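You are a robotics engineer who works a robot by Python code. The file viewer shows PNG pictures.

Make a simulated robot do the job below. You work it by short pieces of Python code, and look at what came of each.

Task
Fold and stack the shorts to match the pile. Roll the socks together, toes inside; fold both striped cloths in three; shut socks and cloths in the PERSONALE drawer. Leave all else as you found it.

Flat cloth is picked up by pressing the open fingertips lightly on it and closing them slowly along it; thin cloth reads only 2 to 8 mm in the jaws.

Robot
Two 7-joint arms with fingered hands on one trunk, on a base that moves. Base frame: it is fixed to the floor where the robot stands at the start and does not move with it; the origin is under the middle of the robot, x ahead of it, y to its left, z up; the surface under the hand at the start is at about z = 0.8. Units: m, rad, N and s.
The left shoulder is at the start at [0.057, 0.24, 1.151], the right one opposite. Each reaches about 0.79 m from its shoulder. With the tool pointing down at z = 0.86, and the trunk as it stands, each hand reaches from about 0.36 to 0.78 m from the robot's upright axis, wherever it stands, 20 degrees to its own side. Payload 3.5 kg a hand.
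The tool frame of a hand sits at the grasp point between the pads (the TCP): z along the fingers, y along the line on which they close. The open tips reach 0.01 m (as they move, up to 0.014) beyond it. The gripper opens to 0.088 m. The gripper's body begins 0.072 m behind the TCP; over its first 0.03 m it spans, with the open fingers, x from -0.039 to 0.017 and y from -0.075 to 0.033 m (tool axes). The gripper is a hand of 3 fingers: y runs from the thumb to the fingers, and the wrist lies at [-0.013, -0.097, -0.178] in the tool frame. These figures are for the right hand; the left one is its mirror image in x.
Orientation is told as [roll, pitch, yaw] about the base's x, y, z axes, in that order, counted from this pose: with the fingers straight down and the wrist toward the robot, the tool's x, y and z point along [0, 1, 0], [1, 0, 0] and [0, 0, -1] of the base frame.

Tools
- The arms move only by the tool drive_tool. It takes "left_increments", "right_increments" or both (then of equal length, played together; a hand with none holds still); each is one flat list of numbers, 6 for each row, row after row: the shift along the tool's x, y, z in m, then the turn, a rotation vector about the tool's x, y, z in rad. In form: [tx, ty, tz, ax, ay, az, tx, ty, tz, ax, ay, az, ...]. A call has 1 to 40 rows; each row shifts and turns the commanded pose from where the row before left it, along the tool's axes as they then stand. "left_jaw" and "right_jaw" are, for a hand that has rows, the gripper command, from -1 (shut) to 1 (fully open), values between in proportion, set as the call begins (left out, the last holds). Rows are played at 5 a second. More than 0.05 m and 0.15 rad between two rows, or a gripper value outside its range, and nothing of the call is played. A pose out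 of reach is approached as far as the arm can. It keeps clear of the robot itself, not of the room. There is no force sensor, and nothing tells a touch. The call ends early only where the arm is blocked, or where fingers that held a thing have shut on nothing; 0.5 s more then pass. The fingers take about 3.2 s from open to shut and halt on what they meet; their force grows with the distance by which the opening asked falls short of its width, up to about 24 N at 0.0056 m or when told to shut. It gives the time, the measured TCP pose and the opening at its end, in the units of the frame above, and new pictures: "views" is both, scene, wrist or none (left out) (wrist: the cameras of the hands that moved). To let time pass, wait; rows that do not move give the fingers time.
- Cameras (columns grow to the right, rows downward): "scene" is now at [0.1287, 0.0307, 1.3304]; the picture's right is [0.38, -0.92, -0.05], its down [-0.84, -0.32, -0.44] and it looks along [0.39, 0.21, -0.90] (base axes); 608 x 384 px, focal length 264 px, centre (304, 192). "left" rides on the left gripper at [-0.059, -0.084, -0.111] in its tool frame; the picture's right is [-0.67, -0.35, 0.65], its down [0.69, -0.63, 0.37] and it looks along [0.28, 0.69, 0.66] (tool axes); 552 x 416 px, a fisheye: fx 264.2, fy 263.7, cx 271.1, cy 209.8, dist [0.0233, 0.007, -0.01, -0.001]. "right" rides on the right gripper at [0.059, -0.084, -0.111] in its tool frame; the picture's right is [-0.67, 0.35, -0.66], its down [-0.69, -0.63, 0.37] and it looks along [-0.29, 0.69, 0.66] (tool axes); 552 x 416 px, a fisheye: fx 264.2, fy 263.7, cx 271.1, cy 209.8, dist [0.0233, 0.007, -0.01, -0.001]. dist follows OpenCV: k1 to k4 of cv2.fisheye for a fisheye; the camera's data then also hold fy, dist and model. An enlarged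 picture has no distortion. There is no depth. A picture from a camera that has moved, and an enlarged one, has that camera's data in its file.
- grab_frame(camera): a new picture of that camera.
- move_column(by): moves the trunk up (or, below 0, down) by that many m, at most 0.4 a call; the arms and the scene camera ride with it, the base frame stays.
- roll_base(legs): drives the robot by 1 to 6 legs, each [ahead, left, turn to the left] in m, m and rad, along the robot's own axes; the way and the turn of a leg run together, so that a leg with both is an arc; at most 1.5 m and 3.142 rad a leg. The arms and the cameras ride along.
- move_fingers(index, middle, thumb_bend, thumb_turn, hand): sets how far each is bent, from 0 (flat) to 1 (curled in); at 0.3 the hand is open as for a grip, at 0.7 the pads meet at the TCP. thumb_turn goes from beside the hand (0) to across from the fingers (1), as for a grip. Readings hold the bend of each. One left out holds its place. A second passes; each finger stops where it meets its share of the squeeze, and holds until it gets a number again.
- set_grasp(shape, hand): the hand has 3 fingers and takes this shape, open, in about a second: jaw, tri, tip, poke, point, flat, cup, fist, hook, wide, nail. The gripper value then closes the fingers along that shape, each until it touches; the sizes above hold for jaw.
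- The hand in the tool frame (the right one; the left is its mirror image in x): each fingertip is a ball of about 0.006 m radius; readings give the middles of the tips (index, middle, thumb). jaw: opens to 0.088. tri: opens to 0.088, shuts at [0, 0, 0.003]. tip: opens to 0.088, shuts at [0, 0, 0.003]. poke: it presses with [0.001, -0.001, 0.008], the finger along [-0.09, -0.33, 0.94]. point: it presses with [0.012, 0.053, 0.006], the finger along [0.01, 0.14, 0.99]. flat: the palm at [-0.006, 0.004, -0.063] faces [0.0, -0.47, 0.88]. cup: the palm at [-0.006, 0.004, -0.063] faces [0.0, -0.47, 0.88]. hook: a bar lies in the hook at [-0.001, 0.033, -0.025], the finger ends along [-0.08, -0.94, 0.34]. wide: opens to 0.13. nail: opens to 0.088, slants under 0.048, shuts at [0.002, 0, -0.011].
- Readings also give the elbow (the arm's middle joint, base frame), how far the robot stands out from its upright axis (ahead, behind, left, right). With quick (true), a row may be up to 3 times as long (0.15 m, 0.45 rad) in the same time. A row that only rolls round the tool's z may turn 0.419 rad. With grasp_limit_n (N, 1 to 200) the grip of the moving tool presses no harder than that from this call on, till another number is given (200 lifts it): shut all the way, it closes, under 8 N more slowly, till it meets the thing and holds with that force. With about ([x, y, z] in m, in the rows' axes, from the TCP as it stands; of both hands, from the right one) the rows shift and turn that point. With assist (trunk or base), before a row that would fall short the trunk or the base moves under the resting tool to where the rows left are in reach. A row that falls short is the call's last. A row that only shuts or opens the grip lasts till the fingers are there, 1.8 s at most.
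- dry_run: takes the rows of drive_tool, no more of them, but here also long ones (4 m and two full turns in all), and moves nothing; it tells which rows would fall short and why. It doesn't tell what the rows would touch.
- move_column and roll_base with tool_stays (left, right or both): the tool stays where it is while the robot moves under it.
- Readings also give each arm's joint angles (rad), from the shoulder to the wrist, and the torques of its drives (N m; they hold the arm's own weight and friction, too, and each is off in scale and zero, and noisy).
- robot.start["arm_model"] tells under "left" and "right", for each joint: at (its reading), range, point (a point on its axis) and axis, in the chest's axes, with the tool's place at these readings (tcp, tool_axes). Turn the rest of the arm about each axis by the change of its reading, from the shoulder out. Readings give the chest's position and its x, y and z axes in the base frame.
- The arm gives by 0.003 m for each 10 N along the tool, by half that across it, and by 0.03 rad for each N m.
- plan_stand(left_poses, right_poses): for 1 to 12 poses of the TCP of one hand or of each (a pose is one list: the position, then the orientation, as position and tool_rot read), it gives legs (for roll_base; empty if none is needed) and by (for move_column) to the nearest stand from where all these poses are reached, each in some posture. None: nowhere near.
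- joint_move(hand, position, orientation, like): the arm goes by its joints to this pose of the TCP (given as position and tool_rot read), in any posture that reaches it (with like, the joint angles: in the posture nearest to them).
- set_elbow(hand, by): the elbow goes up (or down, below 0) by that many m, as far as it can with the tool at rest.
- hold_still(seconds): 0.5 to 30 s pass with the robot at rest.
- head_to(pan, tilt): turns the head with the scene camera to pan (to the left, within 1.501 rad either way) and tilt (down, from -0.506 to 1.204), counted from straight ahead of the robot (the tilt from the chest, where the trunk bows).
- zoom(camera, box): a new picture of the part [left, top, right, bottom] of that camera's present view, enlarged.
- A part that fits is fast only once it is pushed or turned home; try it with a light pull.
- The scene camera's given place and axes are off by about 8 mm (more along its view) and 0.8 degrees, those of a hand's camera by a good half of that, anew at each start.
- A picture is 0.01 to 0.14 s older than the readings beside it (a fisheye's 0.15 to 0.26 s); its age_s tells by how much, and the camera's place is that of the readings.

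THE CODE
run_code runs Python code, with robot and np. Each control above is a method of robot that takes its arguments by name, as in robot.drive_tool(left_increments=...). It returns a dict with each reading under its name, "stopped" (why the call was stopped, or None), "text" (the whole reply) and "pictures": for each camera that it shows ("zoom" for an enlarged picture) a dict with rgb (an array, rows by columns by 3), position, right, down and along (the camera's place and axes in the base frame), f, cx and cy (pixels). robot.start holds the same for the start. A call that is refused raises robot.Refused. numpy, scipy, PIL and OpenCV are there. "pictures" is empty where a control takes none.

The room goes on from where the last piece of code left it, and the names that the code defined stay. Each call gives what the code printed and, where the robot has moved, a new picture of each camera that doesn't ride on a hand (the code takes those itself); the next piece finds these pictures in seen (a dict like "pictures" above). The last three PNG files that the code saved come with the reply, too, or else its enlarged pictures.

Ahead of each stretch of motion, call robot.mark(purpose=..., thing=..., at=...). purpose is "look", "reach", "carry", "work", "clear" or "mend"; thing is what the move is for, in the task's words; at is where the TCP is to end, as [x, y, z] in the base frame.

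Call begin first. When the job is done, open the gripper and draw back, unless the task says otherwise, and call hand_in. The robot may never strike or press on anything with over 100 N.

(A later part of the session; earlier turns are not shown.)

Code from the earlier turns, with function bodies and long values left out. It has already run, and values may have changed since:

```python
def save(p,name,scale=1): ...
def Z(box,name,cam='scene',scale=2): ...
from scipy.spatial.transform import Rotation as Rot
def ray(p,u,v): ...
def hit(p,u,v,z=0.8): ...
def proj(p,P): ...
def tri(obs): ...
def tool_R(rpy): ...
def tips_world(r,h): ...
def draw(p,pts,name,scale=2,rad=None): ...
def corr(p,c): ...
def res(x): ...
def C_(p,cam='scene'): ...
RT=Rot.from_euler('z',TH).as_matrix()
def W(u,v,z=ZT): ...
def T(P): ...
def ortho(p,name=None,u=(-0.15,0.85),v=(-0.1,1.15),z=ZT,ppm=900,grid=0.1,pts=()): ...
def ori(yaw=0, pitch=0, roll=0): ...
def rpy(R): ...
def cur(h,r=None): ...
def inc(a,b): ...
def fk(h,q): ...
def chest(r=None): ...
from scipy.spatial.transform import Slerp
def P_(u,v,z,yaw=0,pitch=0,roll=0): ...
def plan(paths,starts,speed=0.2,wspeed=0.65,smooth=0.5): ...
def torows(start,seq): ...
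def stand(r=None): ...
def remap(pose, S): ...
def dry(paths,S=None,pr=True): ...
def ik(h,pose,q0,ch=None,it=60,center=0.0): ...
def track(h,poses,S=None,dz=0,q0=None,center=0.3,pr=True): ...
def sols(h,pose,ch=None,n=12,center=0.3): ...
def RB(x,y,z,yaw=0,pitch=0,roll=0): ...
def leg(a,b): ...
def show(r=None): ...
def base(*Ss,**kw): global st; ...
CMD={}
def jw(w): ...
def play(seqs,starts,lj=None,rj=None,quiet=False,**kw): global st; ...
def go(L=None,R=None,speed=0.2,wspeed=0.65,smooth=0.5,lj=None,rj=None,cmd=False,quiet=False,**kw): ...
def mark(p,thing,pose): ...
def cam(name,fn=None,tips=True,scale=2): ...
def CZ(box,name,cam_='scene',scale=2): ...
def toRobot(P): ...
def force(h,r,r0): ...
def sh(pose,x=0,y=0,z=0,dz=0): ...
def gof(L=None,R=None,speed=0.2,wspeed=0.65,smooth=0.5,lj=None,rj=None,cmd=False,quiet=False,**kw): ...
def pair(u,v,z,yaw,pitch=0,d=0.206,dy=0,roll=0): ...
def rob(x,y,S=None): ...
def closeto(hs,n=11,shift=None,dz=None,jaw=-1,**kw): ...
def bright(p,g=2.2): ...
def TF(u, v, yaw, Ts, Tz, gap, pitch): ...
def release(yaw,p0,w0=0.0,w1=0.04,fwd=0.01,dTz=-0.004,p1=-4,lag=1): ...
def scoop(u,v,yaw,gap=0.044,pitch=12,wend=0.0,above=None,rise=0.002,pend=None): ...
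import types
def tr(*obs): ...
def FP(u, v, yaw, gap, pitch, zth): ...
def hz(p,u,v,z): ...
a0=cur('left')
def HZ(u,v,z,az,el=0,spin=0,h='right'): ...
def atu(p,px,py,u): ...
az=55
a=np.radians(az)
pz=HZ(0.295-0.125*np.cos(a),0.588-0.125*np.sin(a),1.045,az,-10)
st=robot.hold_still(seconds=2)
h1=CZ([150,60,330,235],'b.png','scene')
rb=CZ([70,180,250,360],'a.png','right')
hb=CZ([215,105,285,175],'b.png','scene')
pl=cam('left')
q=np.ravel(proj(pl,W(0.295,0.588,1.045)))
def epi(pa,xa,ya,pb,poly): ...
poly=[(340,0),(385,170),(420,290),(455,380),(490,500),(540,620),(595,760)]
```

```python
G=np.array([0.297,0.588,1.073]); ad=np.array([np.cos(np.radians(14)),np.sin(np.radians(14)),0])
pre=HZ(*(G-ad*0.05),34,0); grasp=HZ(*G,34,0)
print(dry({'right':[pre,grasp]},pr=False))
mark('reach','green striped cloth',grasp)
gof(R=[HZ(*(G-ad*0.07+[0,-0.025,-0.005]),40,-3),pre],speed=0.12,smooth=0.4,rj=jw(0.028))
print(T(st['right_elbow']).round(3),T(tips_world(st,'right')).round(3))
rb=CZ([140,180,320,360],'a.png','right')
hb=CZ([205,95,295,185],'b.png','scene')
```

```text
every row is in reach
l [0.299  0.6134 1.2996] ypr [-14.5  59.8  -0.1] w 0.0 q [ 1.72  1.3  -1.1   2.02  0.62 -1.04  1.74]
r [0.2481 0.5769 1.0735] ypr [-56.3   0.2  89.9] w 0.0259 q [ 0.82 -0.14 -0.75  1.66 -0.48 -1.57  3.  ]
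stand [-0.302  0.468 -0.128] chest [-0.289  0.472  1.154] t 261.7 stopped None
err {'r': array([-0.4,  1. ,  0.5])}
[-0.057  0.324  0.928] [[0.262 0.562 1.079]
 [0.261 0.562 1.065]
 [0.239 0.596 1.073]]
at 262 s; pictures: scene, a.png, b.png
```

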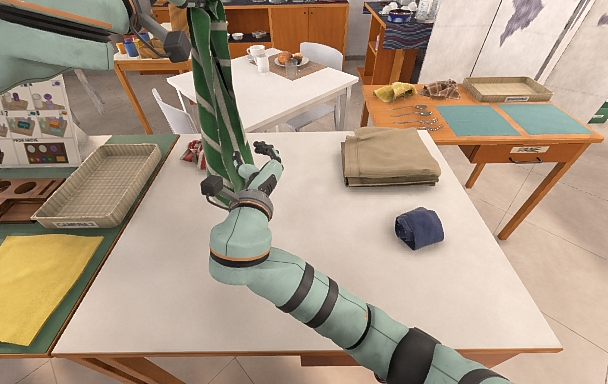

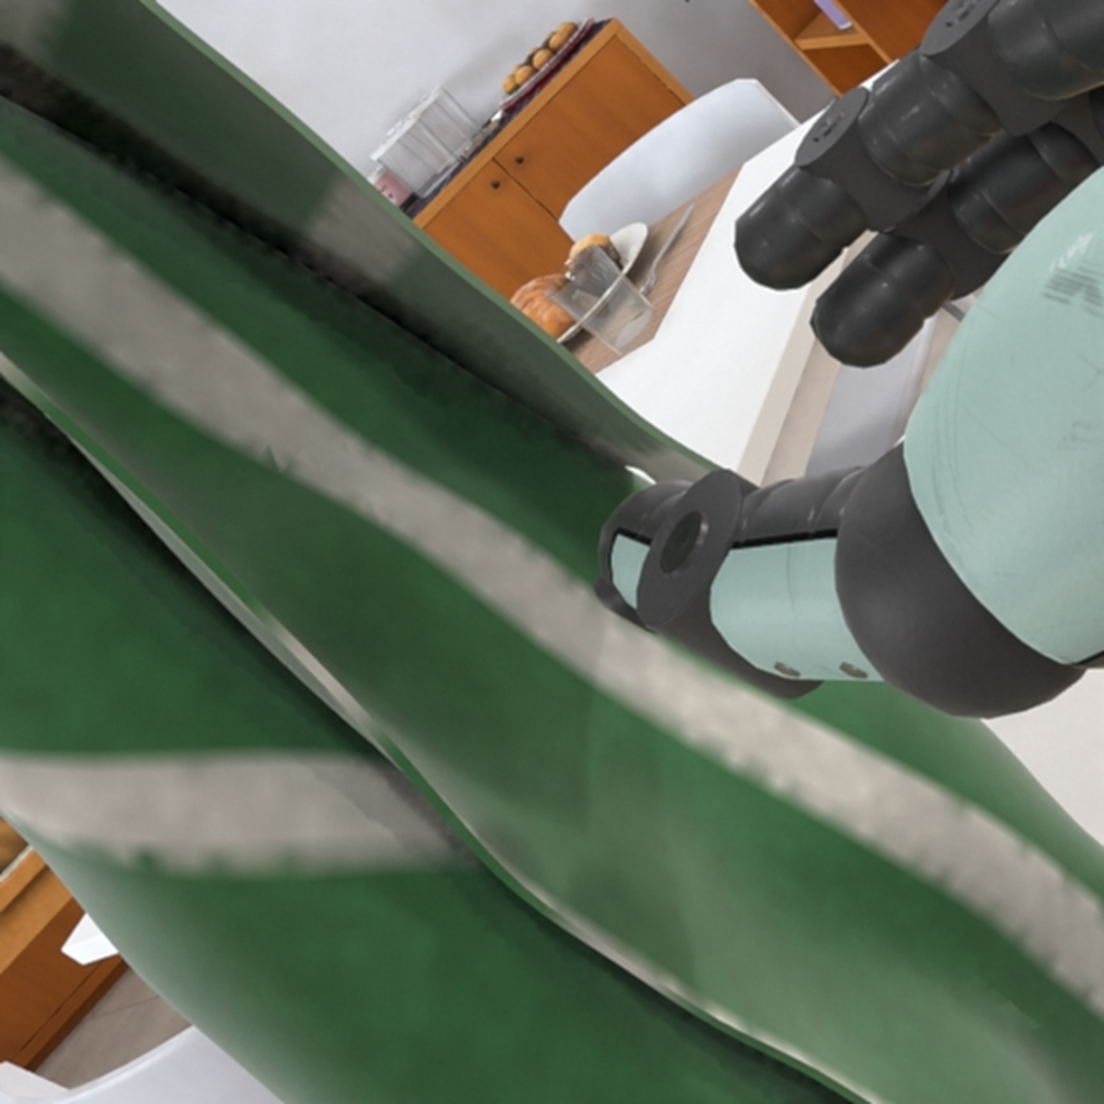

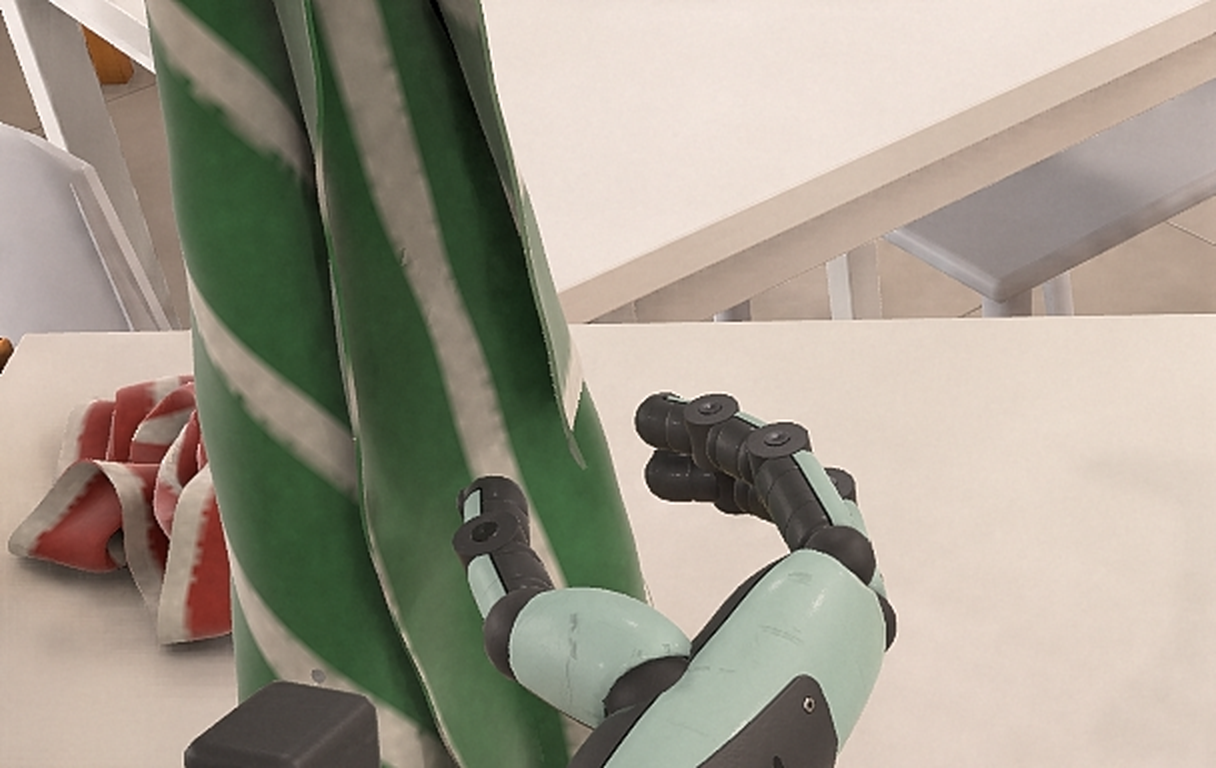

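```python
grasp=HZ(*(G+[0.001,0.001,0]),36,0)
gof(R=[grasp],speed=0.07,smooth=0.3,cmd=True)
hb0=CZ([205,95,295,185],'c.png','scene')
mark('work','green striped cloth',grasp)
closeto(['right'],n=6)
print(st['right_fingertips'])
rb=CZ([160,180,340,360],'a.png','right')
hb=CZ([205,95,295,185],'b.png','scene')
```

```text
l [0.2994 0.6135 1.2994] ypr [-14.5  59.8  -0.1] w 0.0 q [ 1.72  1.3  -1.1   2.02  0.62 -1.04  1.74]
r [0.2983 0.5887 1.0734] ypr [-54.1  -0.1  89.9] w 0.0259 q [ 0.93 -0.15 -0.66  1.47 -0.48 -1.4   3.  ]
stand [-0.302  0.468 -0.128] chest [-0.288  0.472  1.154] t 263.2 stopped None
err {'r': array([ 0.3, -0.3,  0.4])}
l [0.2995 0.6134 1.2991] ypr [-14.5  59.8  -0.1] w 0.0 q [ 1.72  1.3  -1.1   2.02  0.62 -1.04  1.74]
r [0.2984 0.589  1.0728] ypr [-54.1  -0.1  89.9] w 0.0 q [ 0.93 -0.15 -0.66  1.47 -0.48 -1.4   3.  ]
stand [-0.302  0.468 -0.128] chest [-0.288  0.472  1.154] t 265.6 stopped None
err {'r': array([ 0.4,  0. , -0.2])}
[[0.0071, 0.0023, 0.0039], [-0.0104, -0.0008, 0.0038], [-0.0004, -0.0011, 0.003]]
at 266 s; pictures: scene, c.png, a.png, b.png
```

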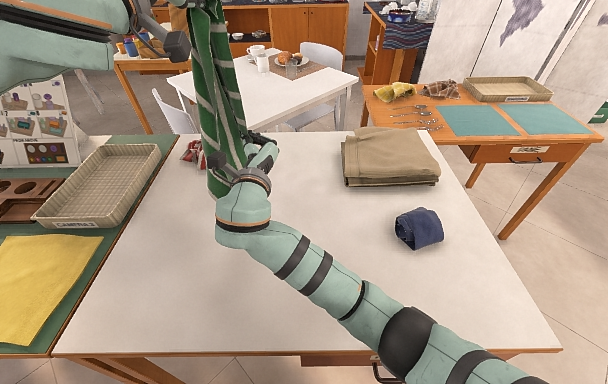

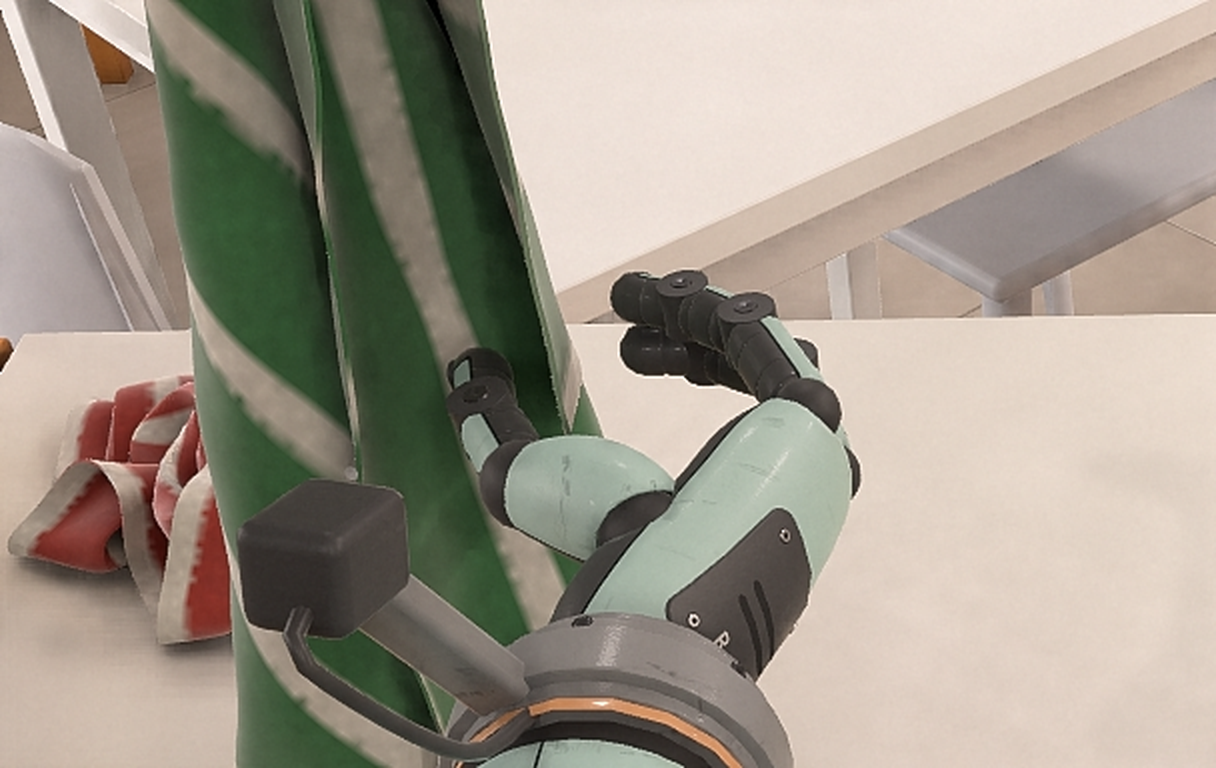

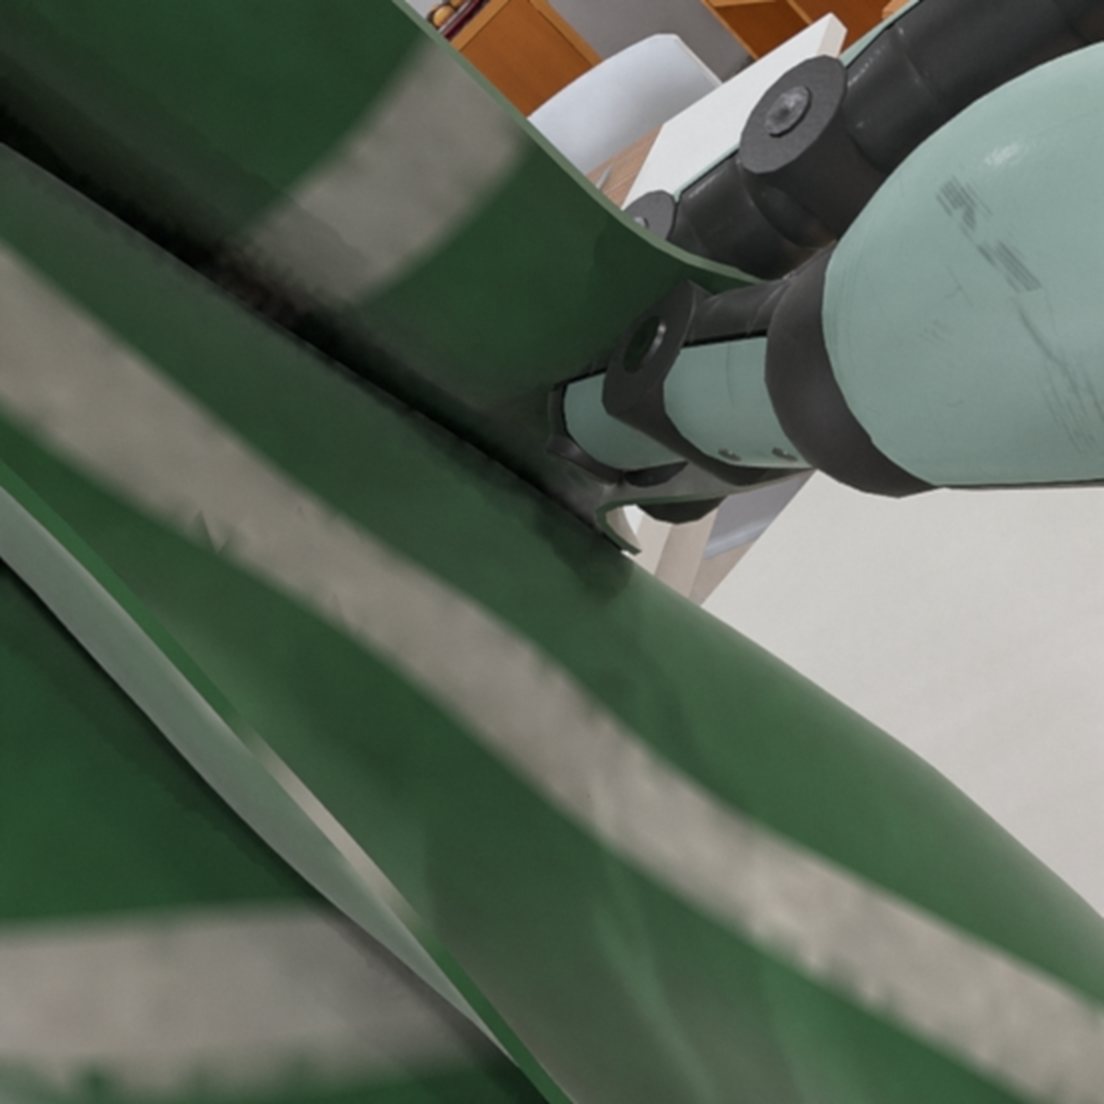

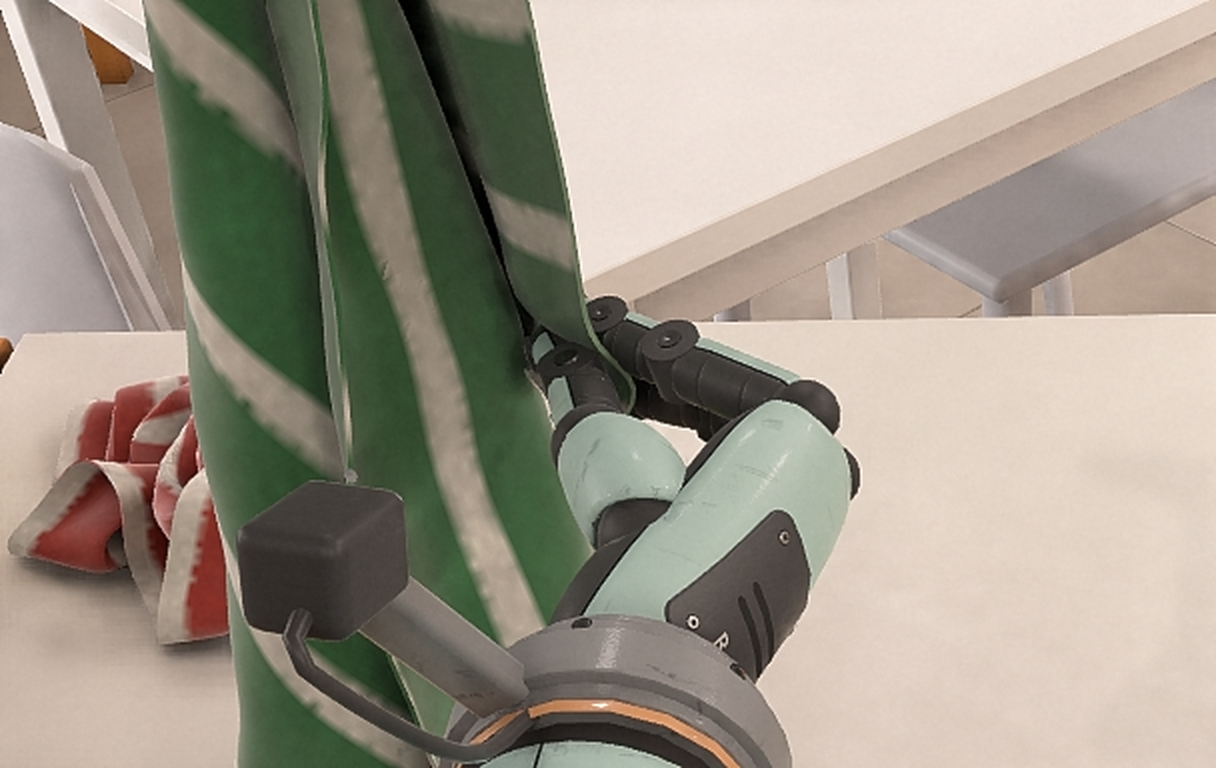

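```python
L0,R0=CMD['left'],CMD['right']; L0=cur('left')
Lf=P_(0.33,0.583,1.25,0,52,-35); Rf=P_(0.33,0.583-0.224,1.25,0,52,20)
Ls=[];Rs=[]
sl=Slerp([0,1],Rot.from_matrix([L0[1],Lf[1]])); sr=Slerp([0,1],Rot.from_matrix([R0[1],Rf[1]]))
d0=RT.T@(R0[0]-L0[0]); a0=np.arctan2(-d0[1],-d0[2])
for t in np.linspace(0,1,7)[1:]:
    pl_=L0[0]*(1-t)+Lf[0]*t; a=a0+(np.pi/2-a0)*t; r=0.224-0.012*np.sin(np.pi*t)
    Ls.append((pl_,sl(t).as_matrix())); Rs.append((pl_+RT@np.array([0,-r*np.sin(a),-r*np.cos(a)]),sr(t).as_matrix()))
mark('work','green striped cloth',Rf)
gof(Ls,Rs,speed=0.16,wspeed=0.6,smooth=0.5)
st=robot.hold_still(seconds=1)
p=cam('scene','a.png')
l1=CZ([200,160,440,400],'b.png','left')
rb=CZ([110,160,350,400],'c.png','right')
```

```text
Traceback (most recent call last):
  File "code115", line 2, in <module>
    Lf=P_(0.33,0.583,1.25,0,52,-35); Rf=P_(0.33,0.583-0.224,1.25,0,52,20)
  File "code14", line 4, in P_
    def P_(u,v,z,yaw=0,pitch=0,roll=0): return (W(u,v,z),ori(yaw,pitch,roll))
                                                         ~~~^^^^^^^^^^^^^^^^
  File "code10", line 10, in ori
    return Rot.from_euler('ZYX',[TH+np.radians(yaw),-np.radians(pitch),np.radians(roll)]).as_matrix()@R0
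           ~~~~~~~~~~~~~~~~~~~~~~~~~~~~~~~~~~~~~~~~~~~~~~~~~~~~~~~~~~~~~~~~~~~~~~~~~~~~~~~~~~~~~~~~~~^~~
ValueError: setting an array element with a sequence. The requested array has an inhomogeneous shape after 2 dimensions. The detected shape was (2, 3) + inhomogeneous part.
at 266 s; pictures: none, as the robot has not moved
```

```python
R0=np.array([[0,1,0],[1,0,0],[0,0,-1.0]])
used=set()
def names(co):
    s=set(co.co_names)
    for c_ in co.co_consts:
        if hasattr(c_,'co_names'): s|=names(c_)
    return s
for k_,v_ in list(globals().items()):
    if isinstance(v_,types.FunctionType) and v_.__globals__ is globals():
        used|={n_ for n_ in names(v_.__code__) if n_ in globals() and not callable(globals()[n_]) and not isinstance(globals()[n_],types.ModuleType)}
print(used); print(rpy(cur('left')[1]))
La,Ra=cur('left'),cur('right')
Lf=P_(0.33,0.583,1.25,0,52,-35); Rf=P_(0.33,0.583-0.224,1.25,0,52,20)
Ls=[];Rs=[]
sl=Slerp([0,1],Rot.from_matrix([La[1],Lf[1]])); sr=Slerp([0,1],Rot.from_matrix([Ra[1],Rf[1]]))
dd=RT.T@(Ra[0]-La[0]); an0=np.arctan2(-dd[1],-dd[2])
for t in np.linspace(0,1,7)[1:]:
    pl_=La[0]*(1-t)+Lf[0]*t; an=an0+(np.pi/2-an0)*t; rr=0.224-0.012*np.sin(np.pi*t)
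    Ls.append((pl_,sl(t).as_matrix())); Rs.append((pl_+RT@np.array([0,-rr*np.sin(an),-rr*np.cos(an)]),sr(t).as_matrix()))
mark('work','green striped cloth',Rf)
gof(Ls,Rs,speed=0.16,wspeed=0.6,smooth=0.5)
st=robot.hold_still(seconds=1)
p=cam('scene','a.png')
l1=CZ([200,160,440,400],'b.png','left')
rb=CZ([110,160,350,400],'c.png','right')
```

```text
{'CAL', 'CI', 'feats', 'RT', 'AM', 'robot', 'st', 'TH', 'known', 'O', 'CMD', 'R0'}
[-0.002 -1.044  0.072]
l [0.3294 0.5804 1.2508] ypr [ -0.4  51.9 -34.8] w 0.0 q [ 1.52  1.2  -1.02  1.85  0.49 -0.62  1.86]
r [0.3287 0.3585 1.2507] ypr [ 0.1 52.1 19.7] w 0.0 q [ 1.37  1.   -0.7   1.9   0.69 -1.14  1.58]
stand [-0.302  0.468 -0.128] chest [-0.288  0.47   1.155] t 269.9 stopped None
err {'l': array([-0.6, -2.6,  0.8]), 'r': array([-1.3, -0.5,  0.7])}
at 272 s; pictures: scene, a.png, b.png, c.png
```

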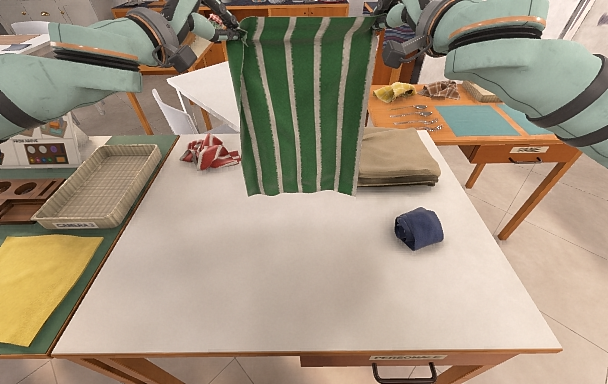

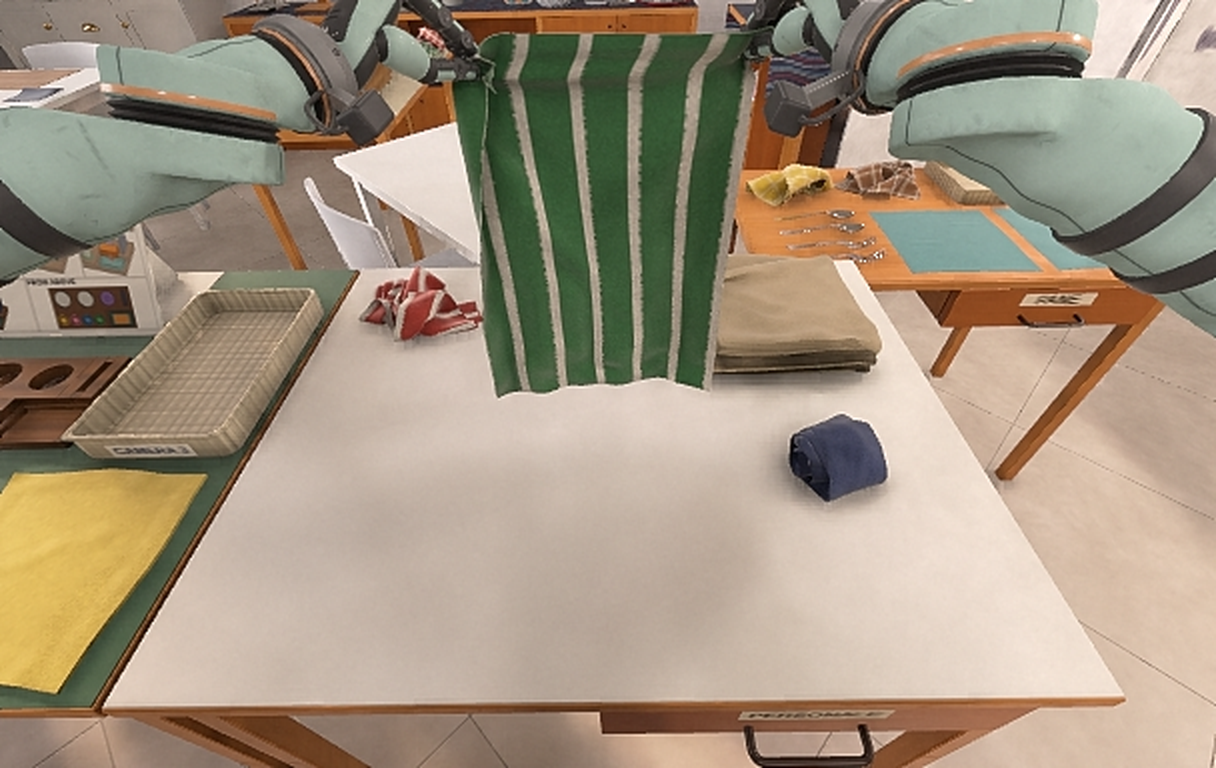

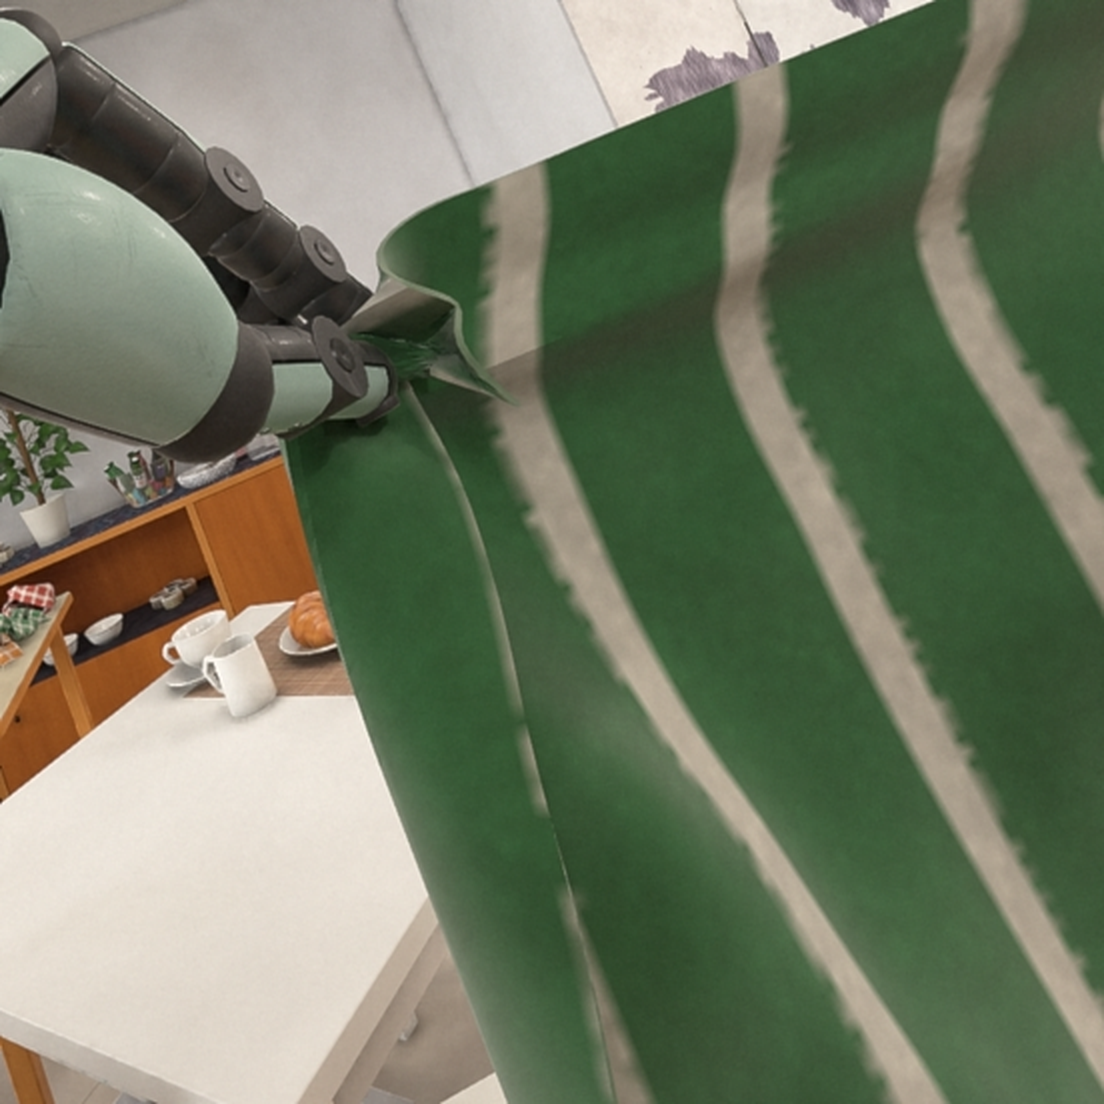

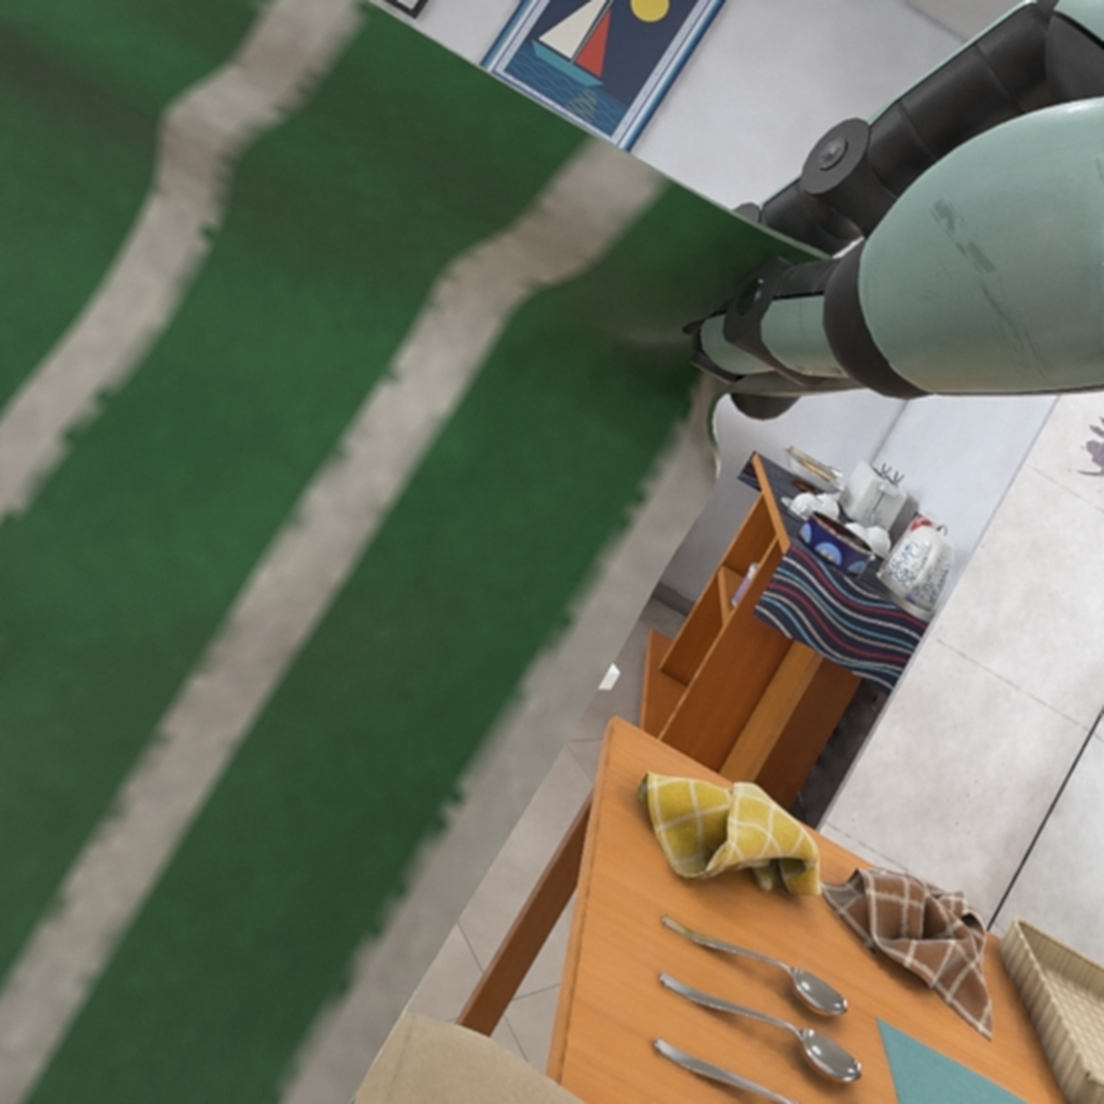

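```python
p=cam('scene'); hb=CZ([215,0,405,210],'a.png','scene')
for n_,px in [('D',(497,396)),('A',(711,391)),('mid',(600,386)),('top',(590,32))]: print(n_,atu(p,*px,0.32),atu(p,*px,0.34))
S=(-0.36,0.45,0)
def LP(u,z,yl,pl_,rl,yr,pr_,rr,vl=0.563,w=0.222): return P_(u,vl,z,yl,pl_,rl),P_(u,vl-w,z,yr,pr_,rr)
way=[LP(0.375,1.25,0,52,-35,0,52,20),LP(0.35,1.19,-25,42,-22,5,42,18),LP(0.26,1.10,-50,25,-10,10,32,15),LP(0.15,0.99,-70,8,-5,15,20,10),LP(0.04,0.88,-75,0,0,20,10,5),
     LP(0.09,0.935,-45,0,-10,15,0,10),LP(0.16,0.88,-10,-10,-20,5,-10,12),LP(0.20,0.825,0,-15,-25,0,-15,12)]
print(dry({'left':[w[0] for w in way],'right':[w[1] for w in way]},S,pr=False))
```

```text
D [0.32  0.616 0.881] [0.34  0.622 0.861]
A [0.32  0.347 0.885] [0.34  0.342 0.865]
mid [0.32  0.485 0.897] [0.34  0.486 0.877]
top [0.32  0.483 1.268] [0.34  0.483 1.264]
every row is in reach
at 272 s; pictures: scene, a.png
```

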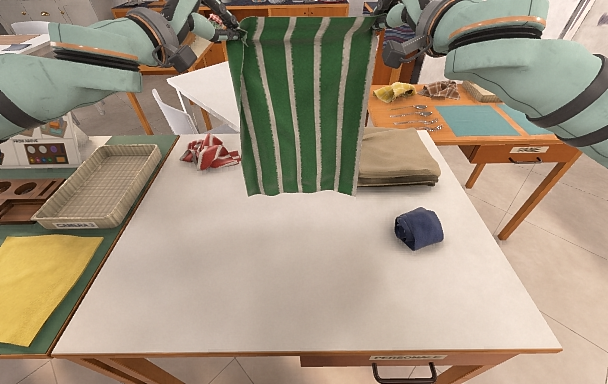

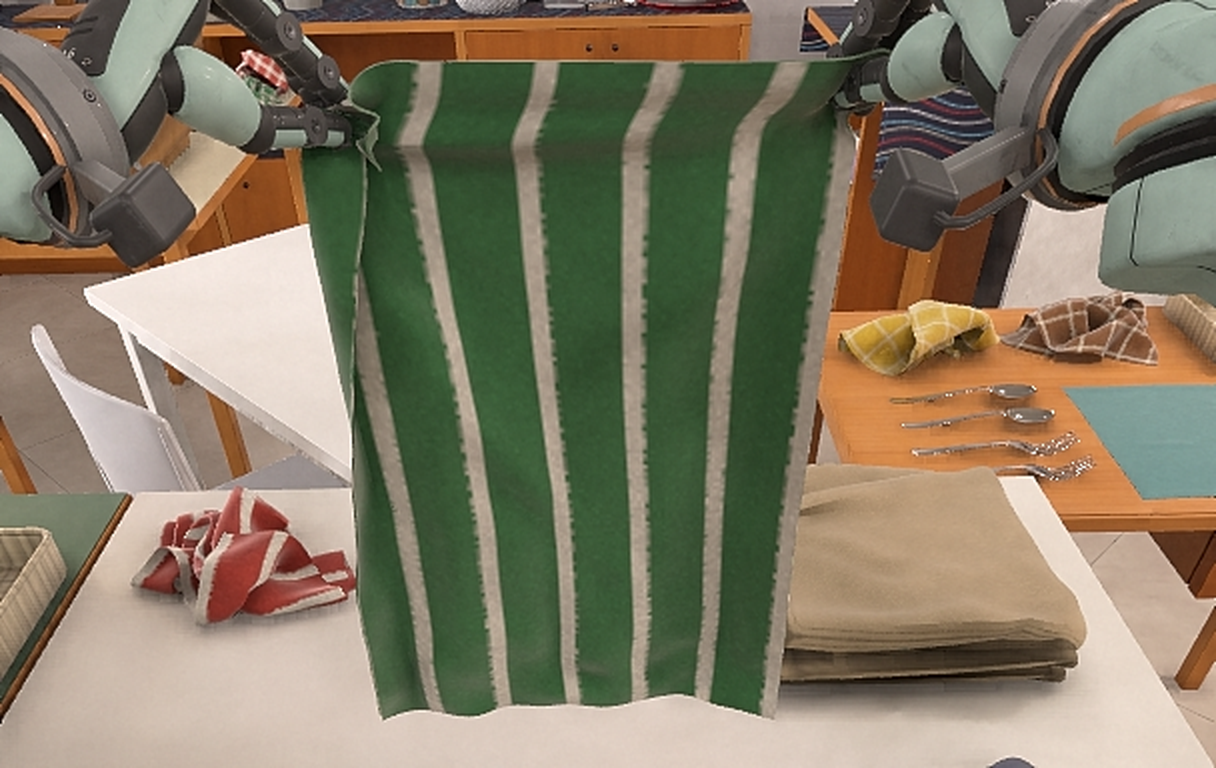

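```python
mark('carry','green striped cloth',P_(0.06,0.563,0.89))
base((-0.36,0.45,0))
vl=T(cur('left')[0])[1]; print(vl)
way=[LP(0.385,1.205,-30,45,-22,3,45,18,w=0.221),LP(0.36,1.17,-45,35,-15,5,40,17,w=0.221),LP(0.265,1.085,-62,20,-8,10,30,15,w=0.221),LP(0.17,0.99,-72,8,-5,15,20,10,w=0.221)]
gof([w[0] for w in way],[w[1] for w in way],speed=[0.1,0.08,0.12,0.12],wspeed=0.5,smooth=0.9)
p=cam('scene','a.png')
o=ortho(p,'b.png',u=(0.0,0.5),v=(0.2,0.75),z=0.802,ppm=1600,grid=0.05)
pl=cam('left','c.png')
```

```text
l [0.2694 0.5622 1.252 ] ypr [ -0.3  52.  -34.8] w 0.0 q [ 1.52  1.2  -1.02  1.85  0.49 -0.61  1.86]
r [0.2691 0.3404 1.252 ] ypr [ 0.2 52.2 19.8] w 0.0 q [ 1.37  1.   -0.7   1.9   0.69 -1.14  1.58]
stand [-0.358  0.449  0.158] chest [-0.348  0.451  1.155] t 273.5 stopped None
0.5622330494962137
l [0.1718 0.5625 0.989 ] ypr [-72.1   8.2  -5.2] w 0.0 q [ 2.13  0.98 -2.29  1.61 -0.06  0.65  1.56]
r [0.172  0.3427 0.9895] ypr [15.1 20.1  9.8] w 0.0 q [ 1.11  1.09 -0.95  2.15  0.91 -1.18  1.56]
stand [-0.358  0.45   0.158] chest [-0.345  0.451  1.153] t 279.2 stopped None
err {'l': array([ 1.8, -0.5, -1. ]), 'r': array([ 2. ,  0.7, -0.5])}
at 279 s; pictures: scene, a.png, b.png, c.png
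```

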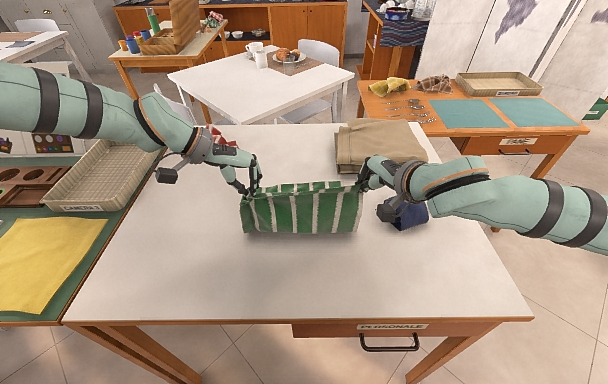

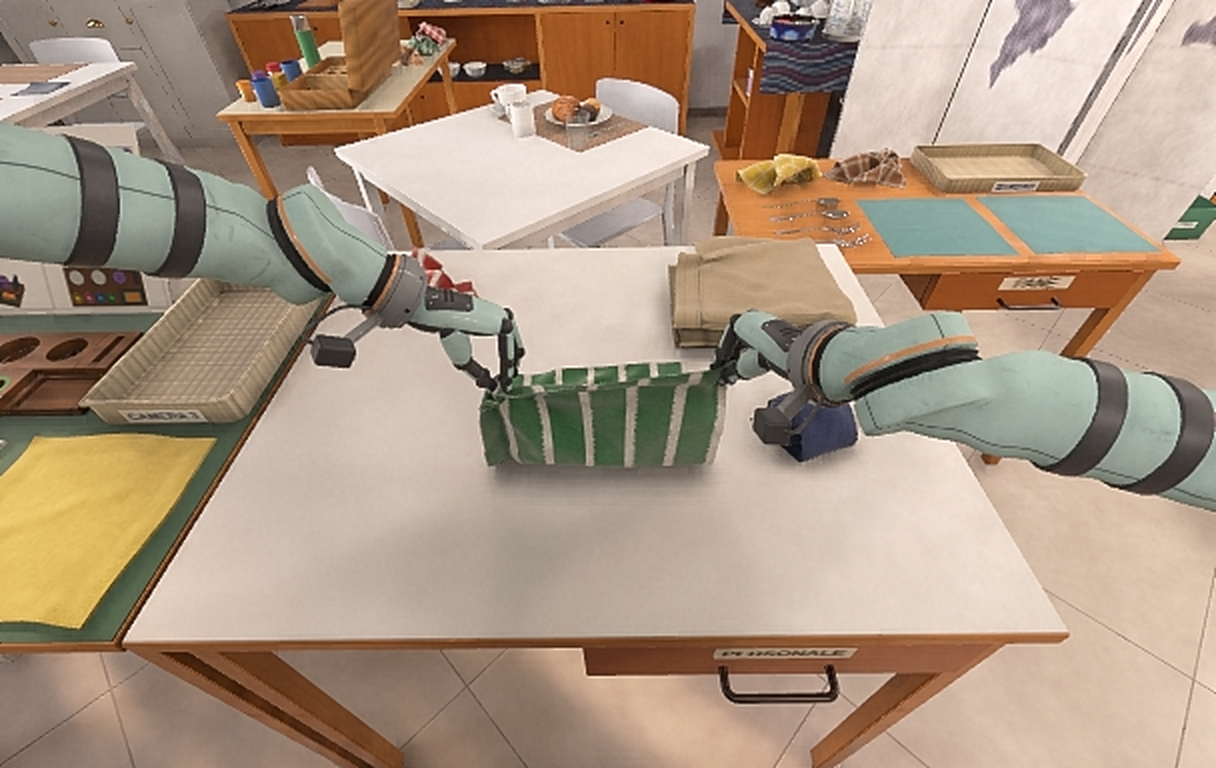

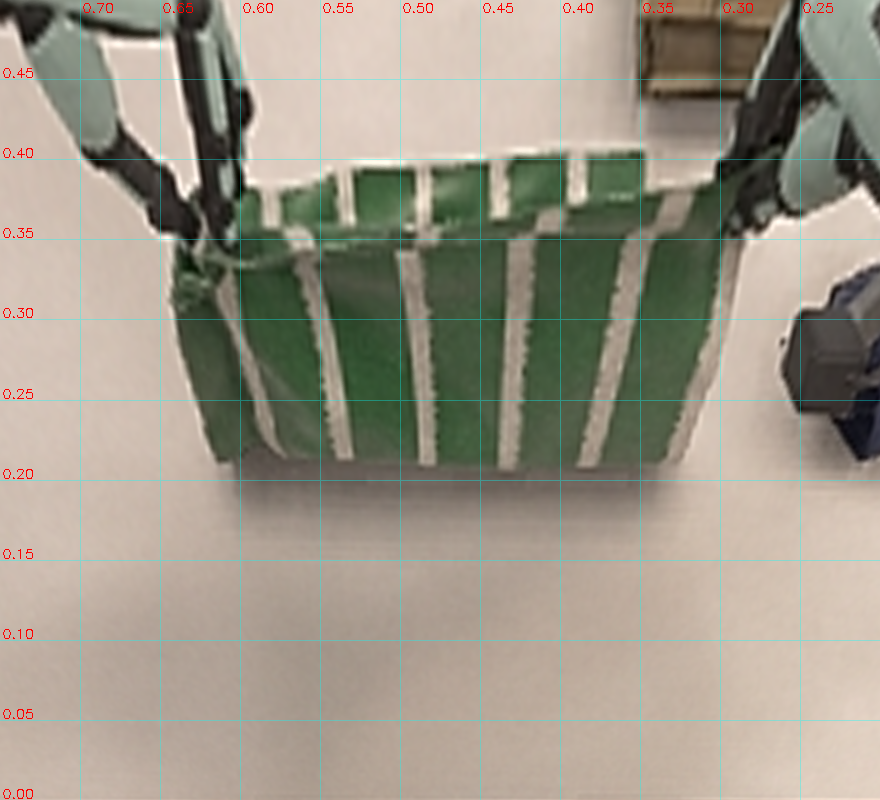

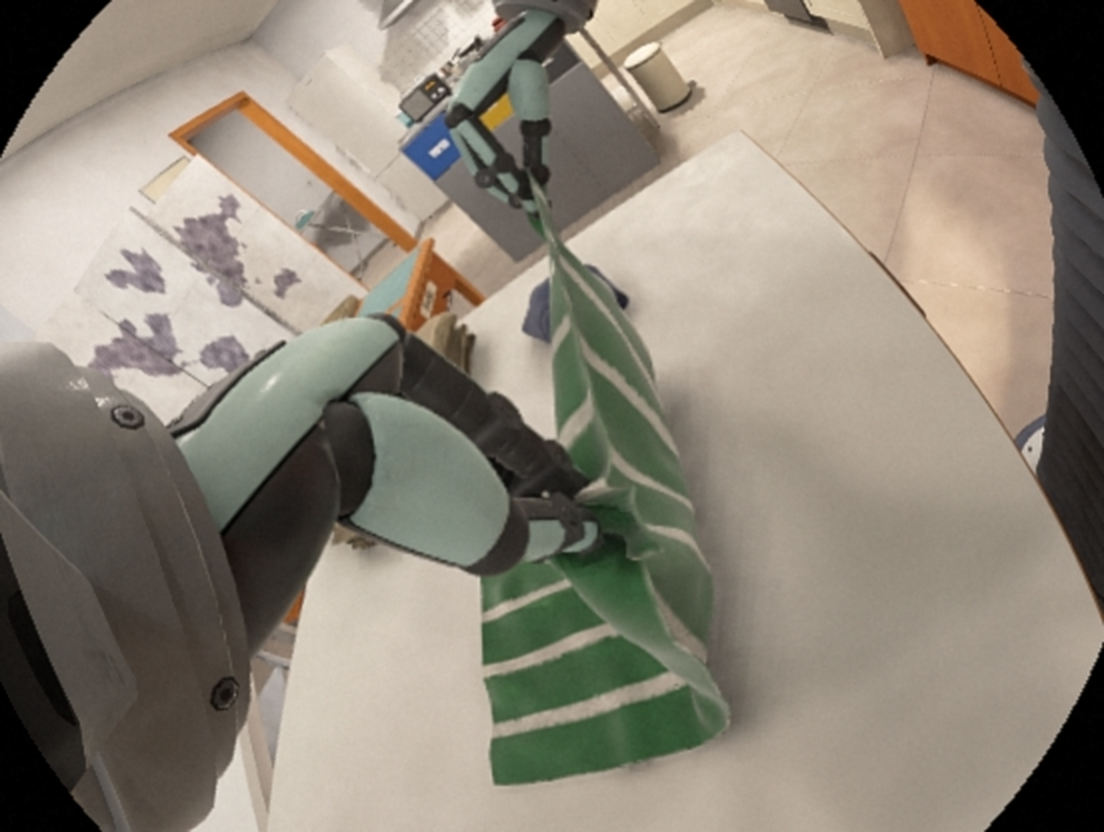

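```python
way=[LP(0.09,0.915,-72,4,-5,18,14,10,w=0.221),LP(0.025,0.865,-70,0,-5,20,8,8,w=0.221)]
gof([w[0] for w in way],[w[1] for w in way],speed=[0.12,0.08],wspeed=0.5,smooth=0.5)
p=cam('scene')
o=ortho(p,'b.png',u=(-0.05,0.45),v=(0.2,0.75),z=0.802,ppm=1600,grid=0.05)
pl=cam('left','c.png')
hb=CZ([210,165,400,320],'a.png','scene')
```

```text
l [0.0254 0.5631 0.8649] ypr [-69.8  -0.1  -5.1] w 0.0 q [ 1.99  0.99 -2.36  2.14  0.06 -0.05  1.65]
r [0.0247 0.3433 0.8653] ypr [19.8  7.9  8.3] w 0.0 q [ 0.82  1.08 -1.13  2.44  0.7  -1.35  1.72]
stand [-0.358  0.45   0.158] chest [-0.346  0.451  1.154] t 282.4 stopped None
err {'l': array([ 0.4,  0.1, -0.1]), 'r': array([-0.3,  1.3,  0.3])}
at 282 s; pictures: scene, b.png, c.png, a.png
```

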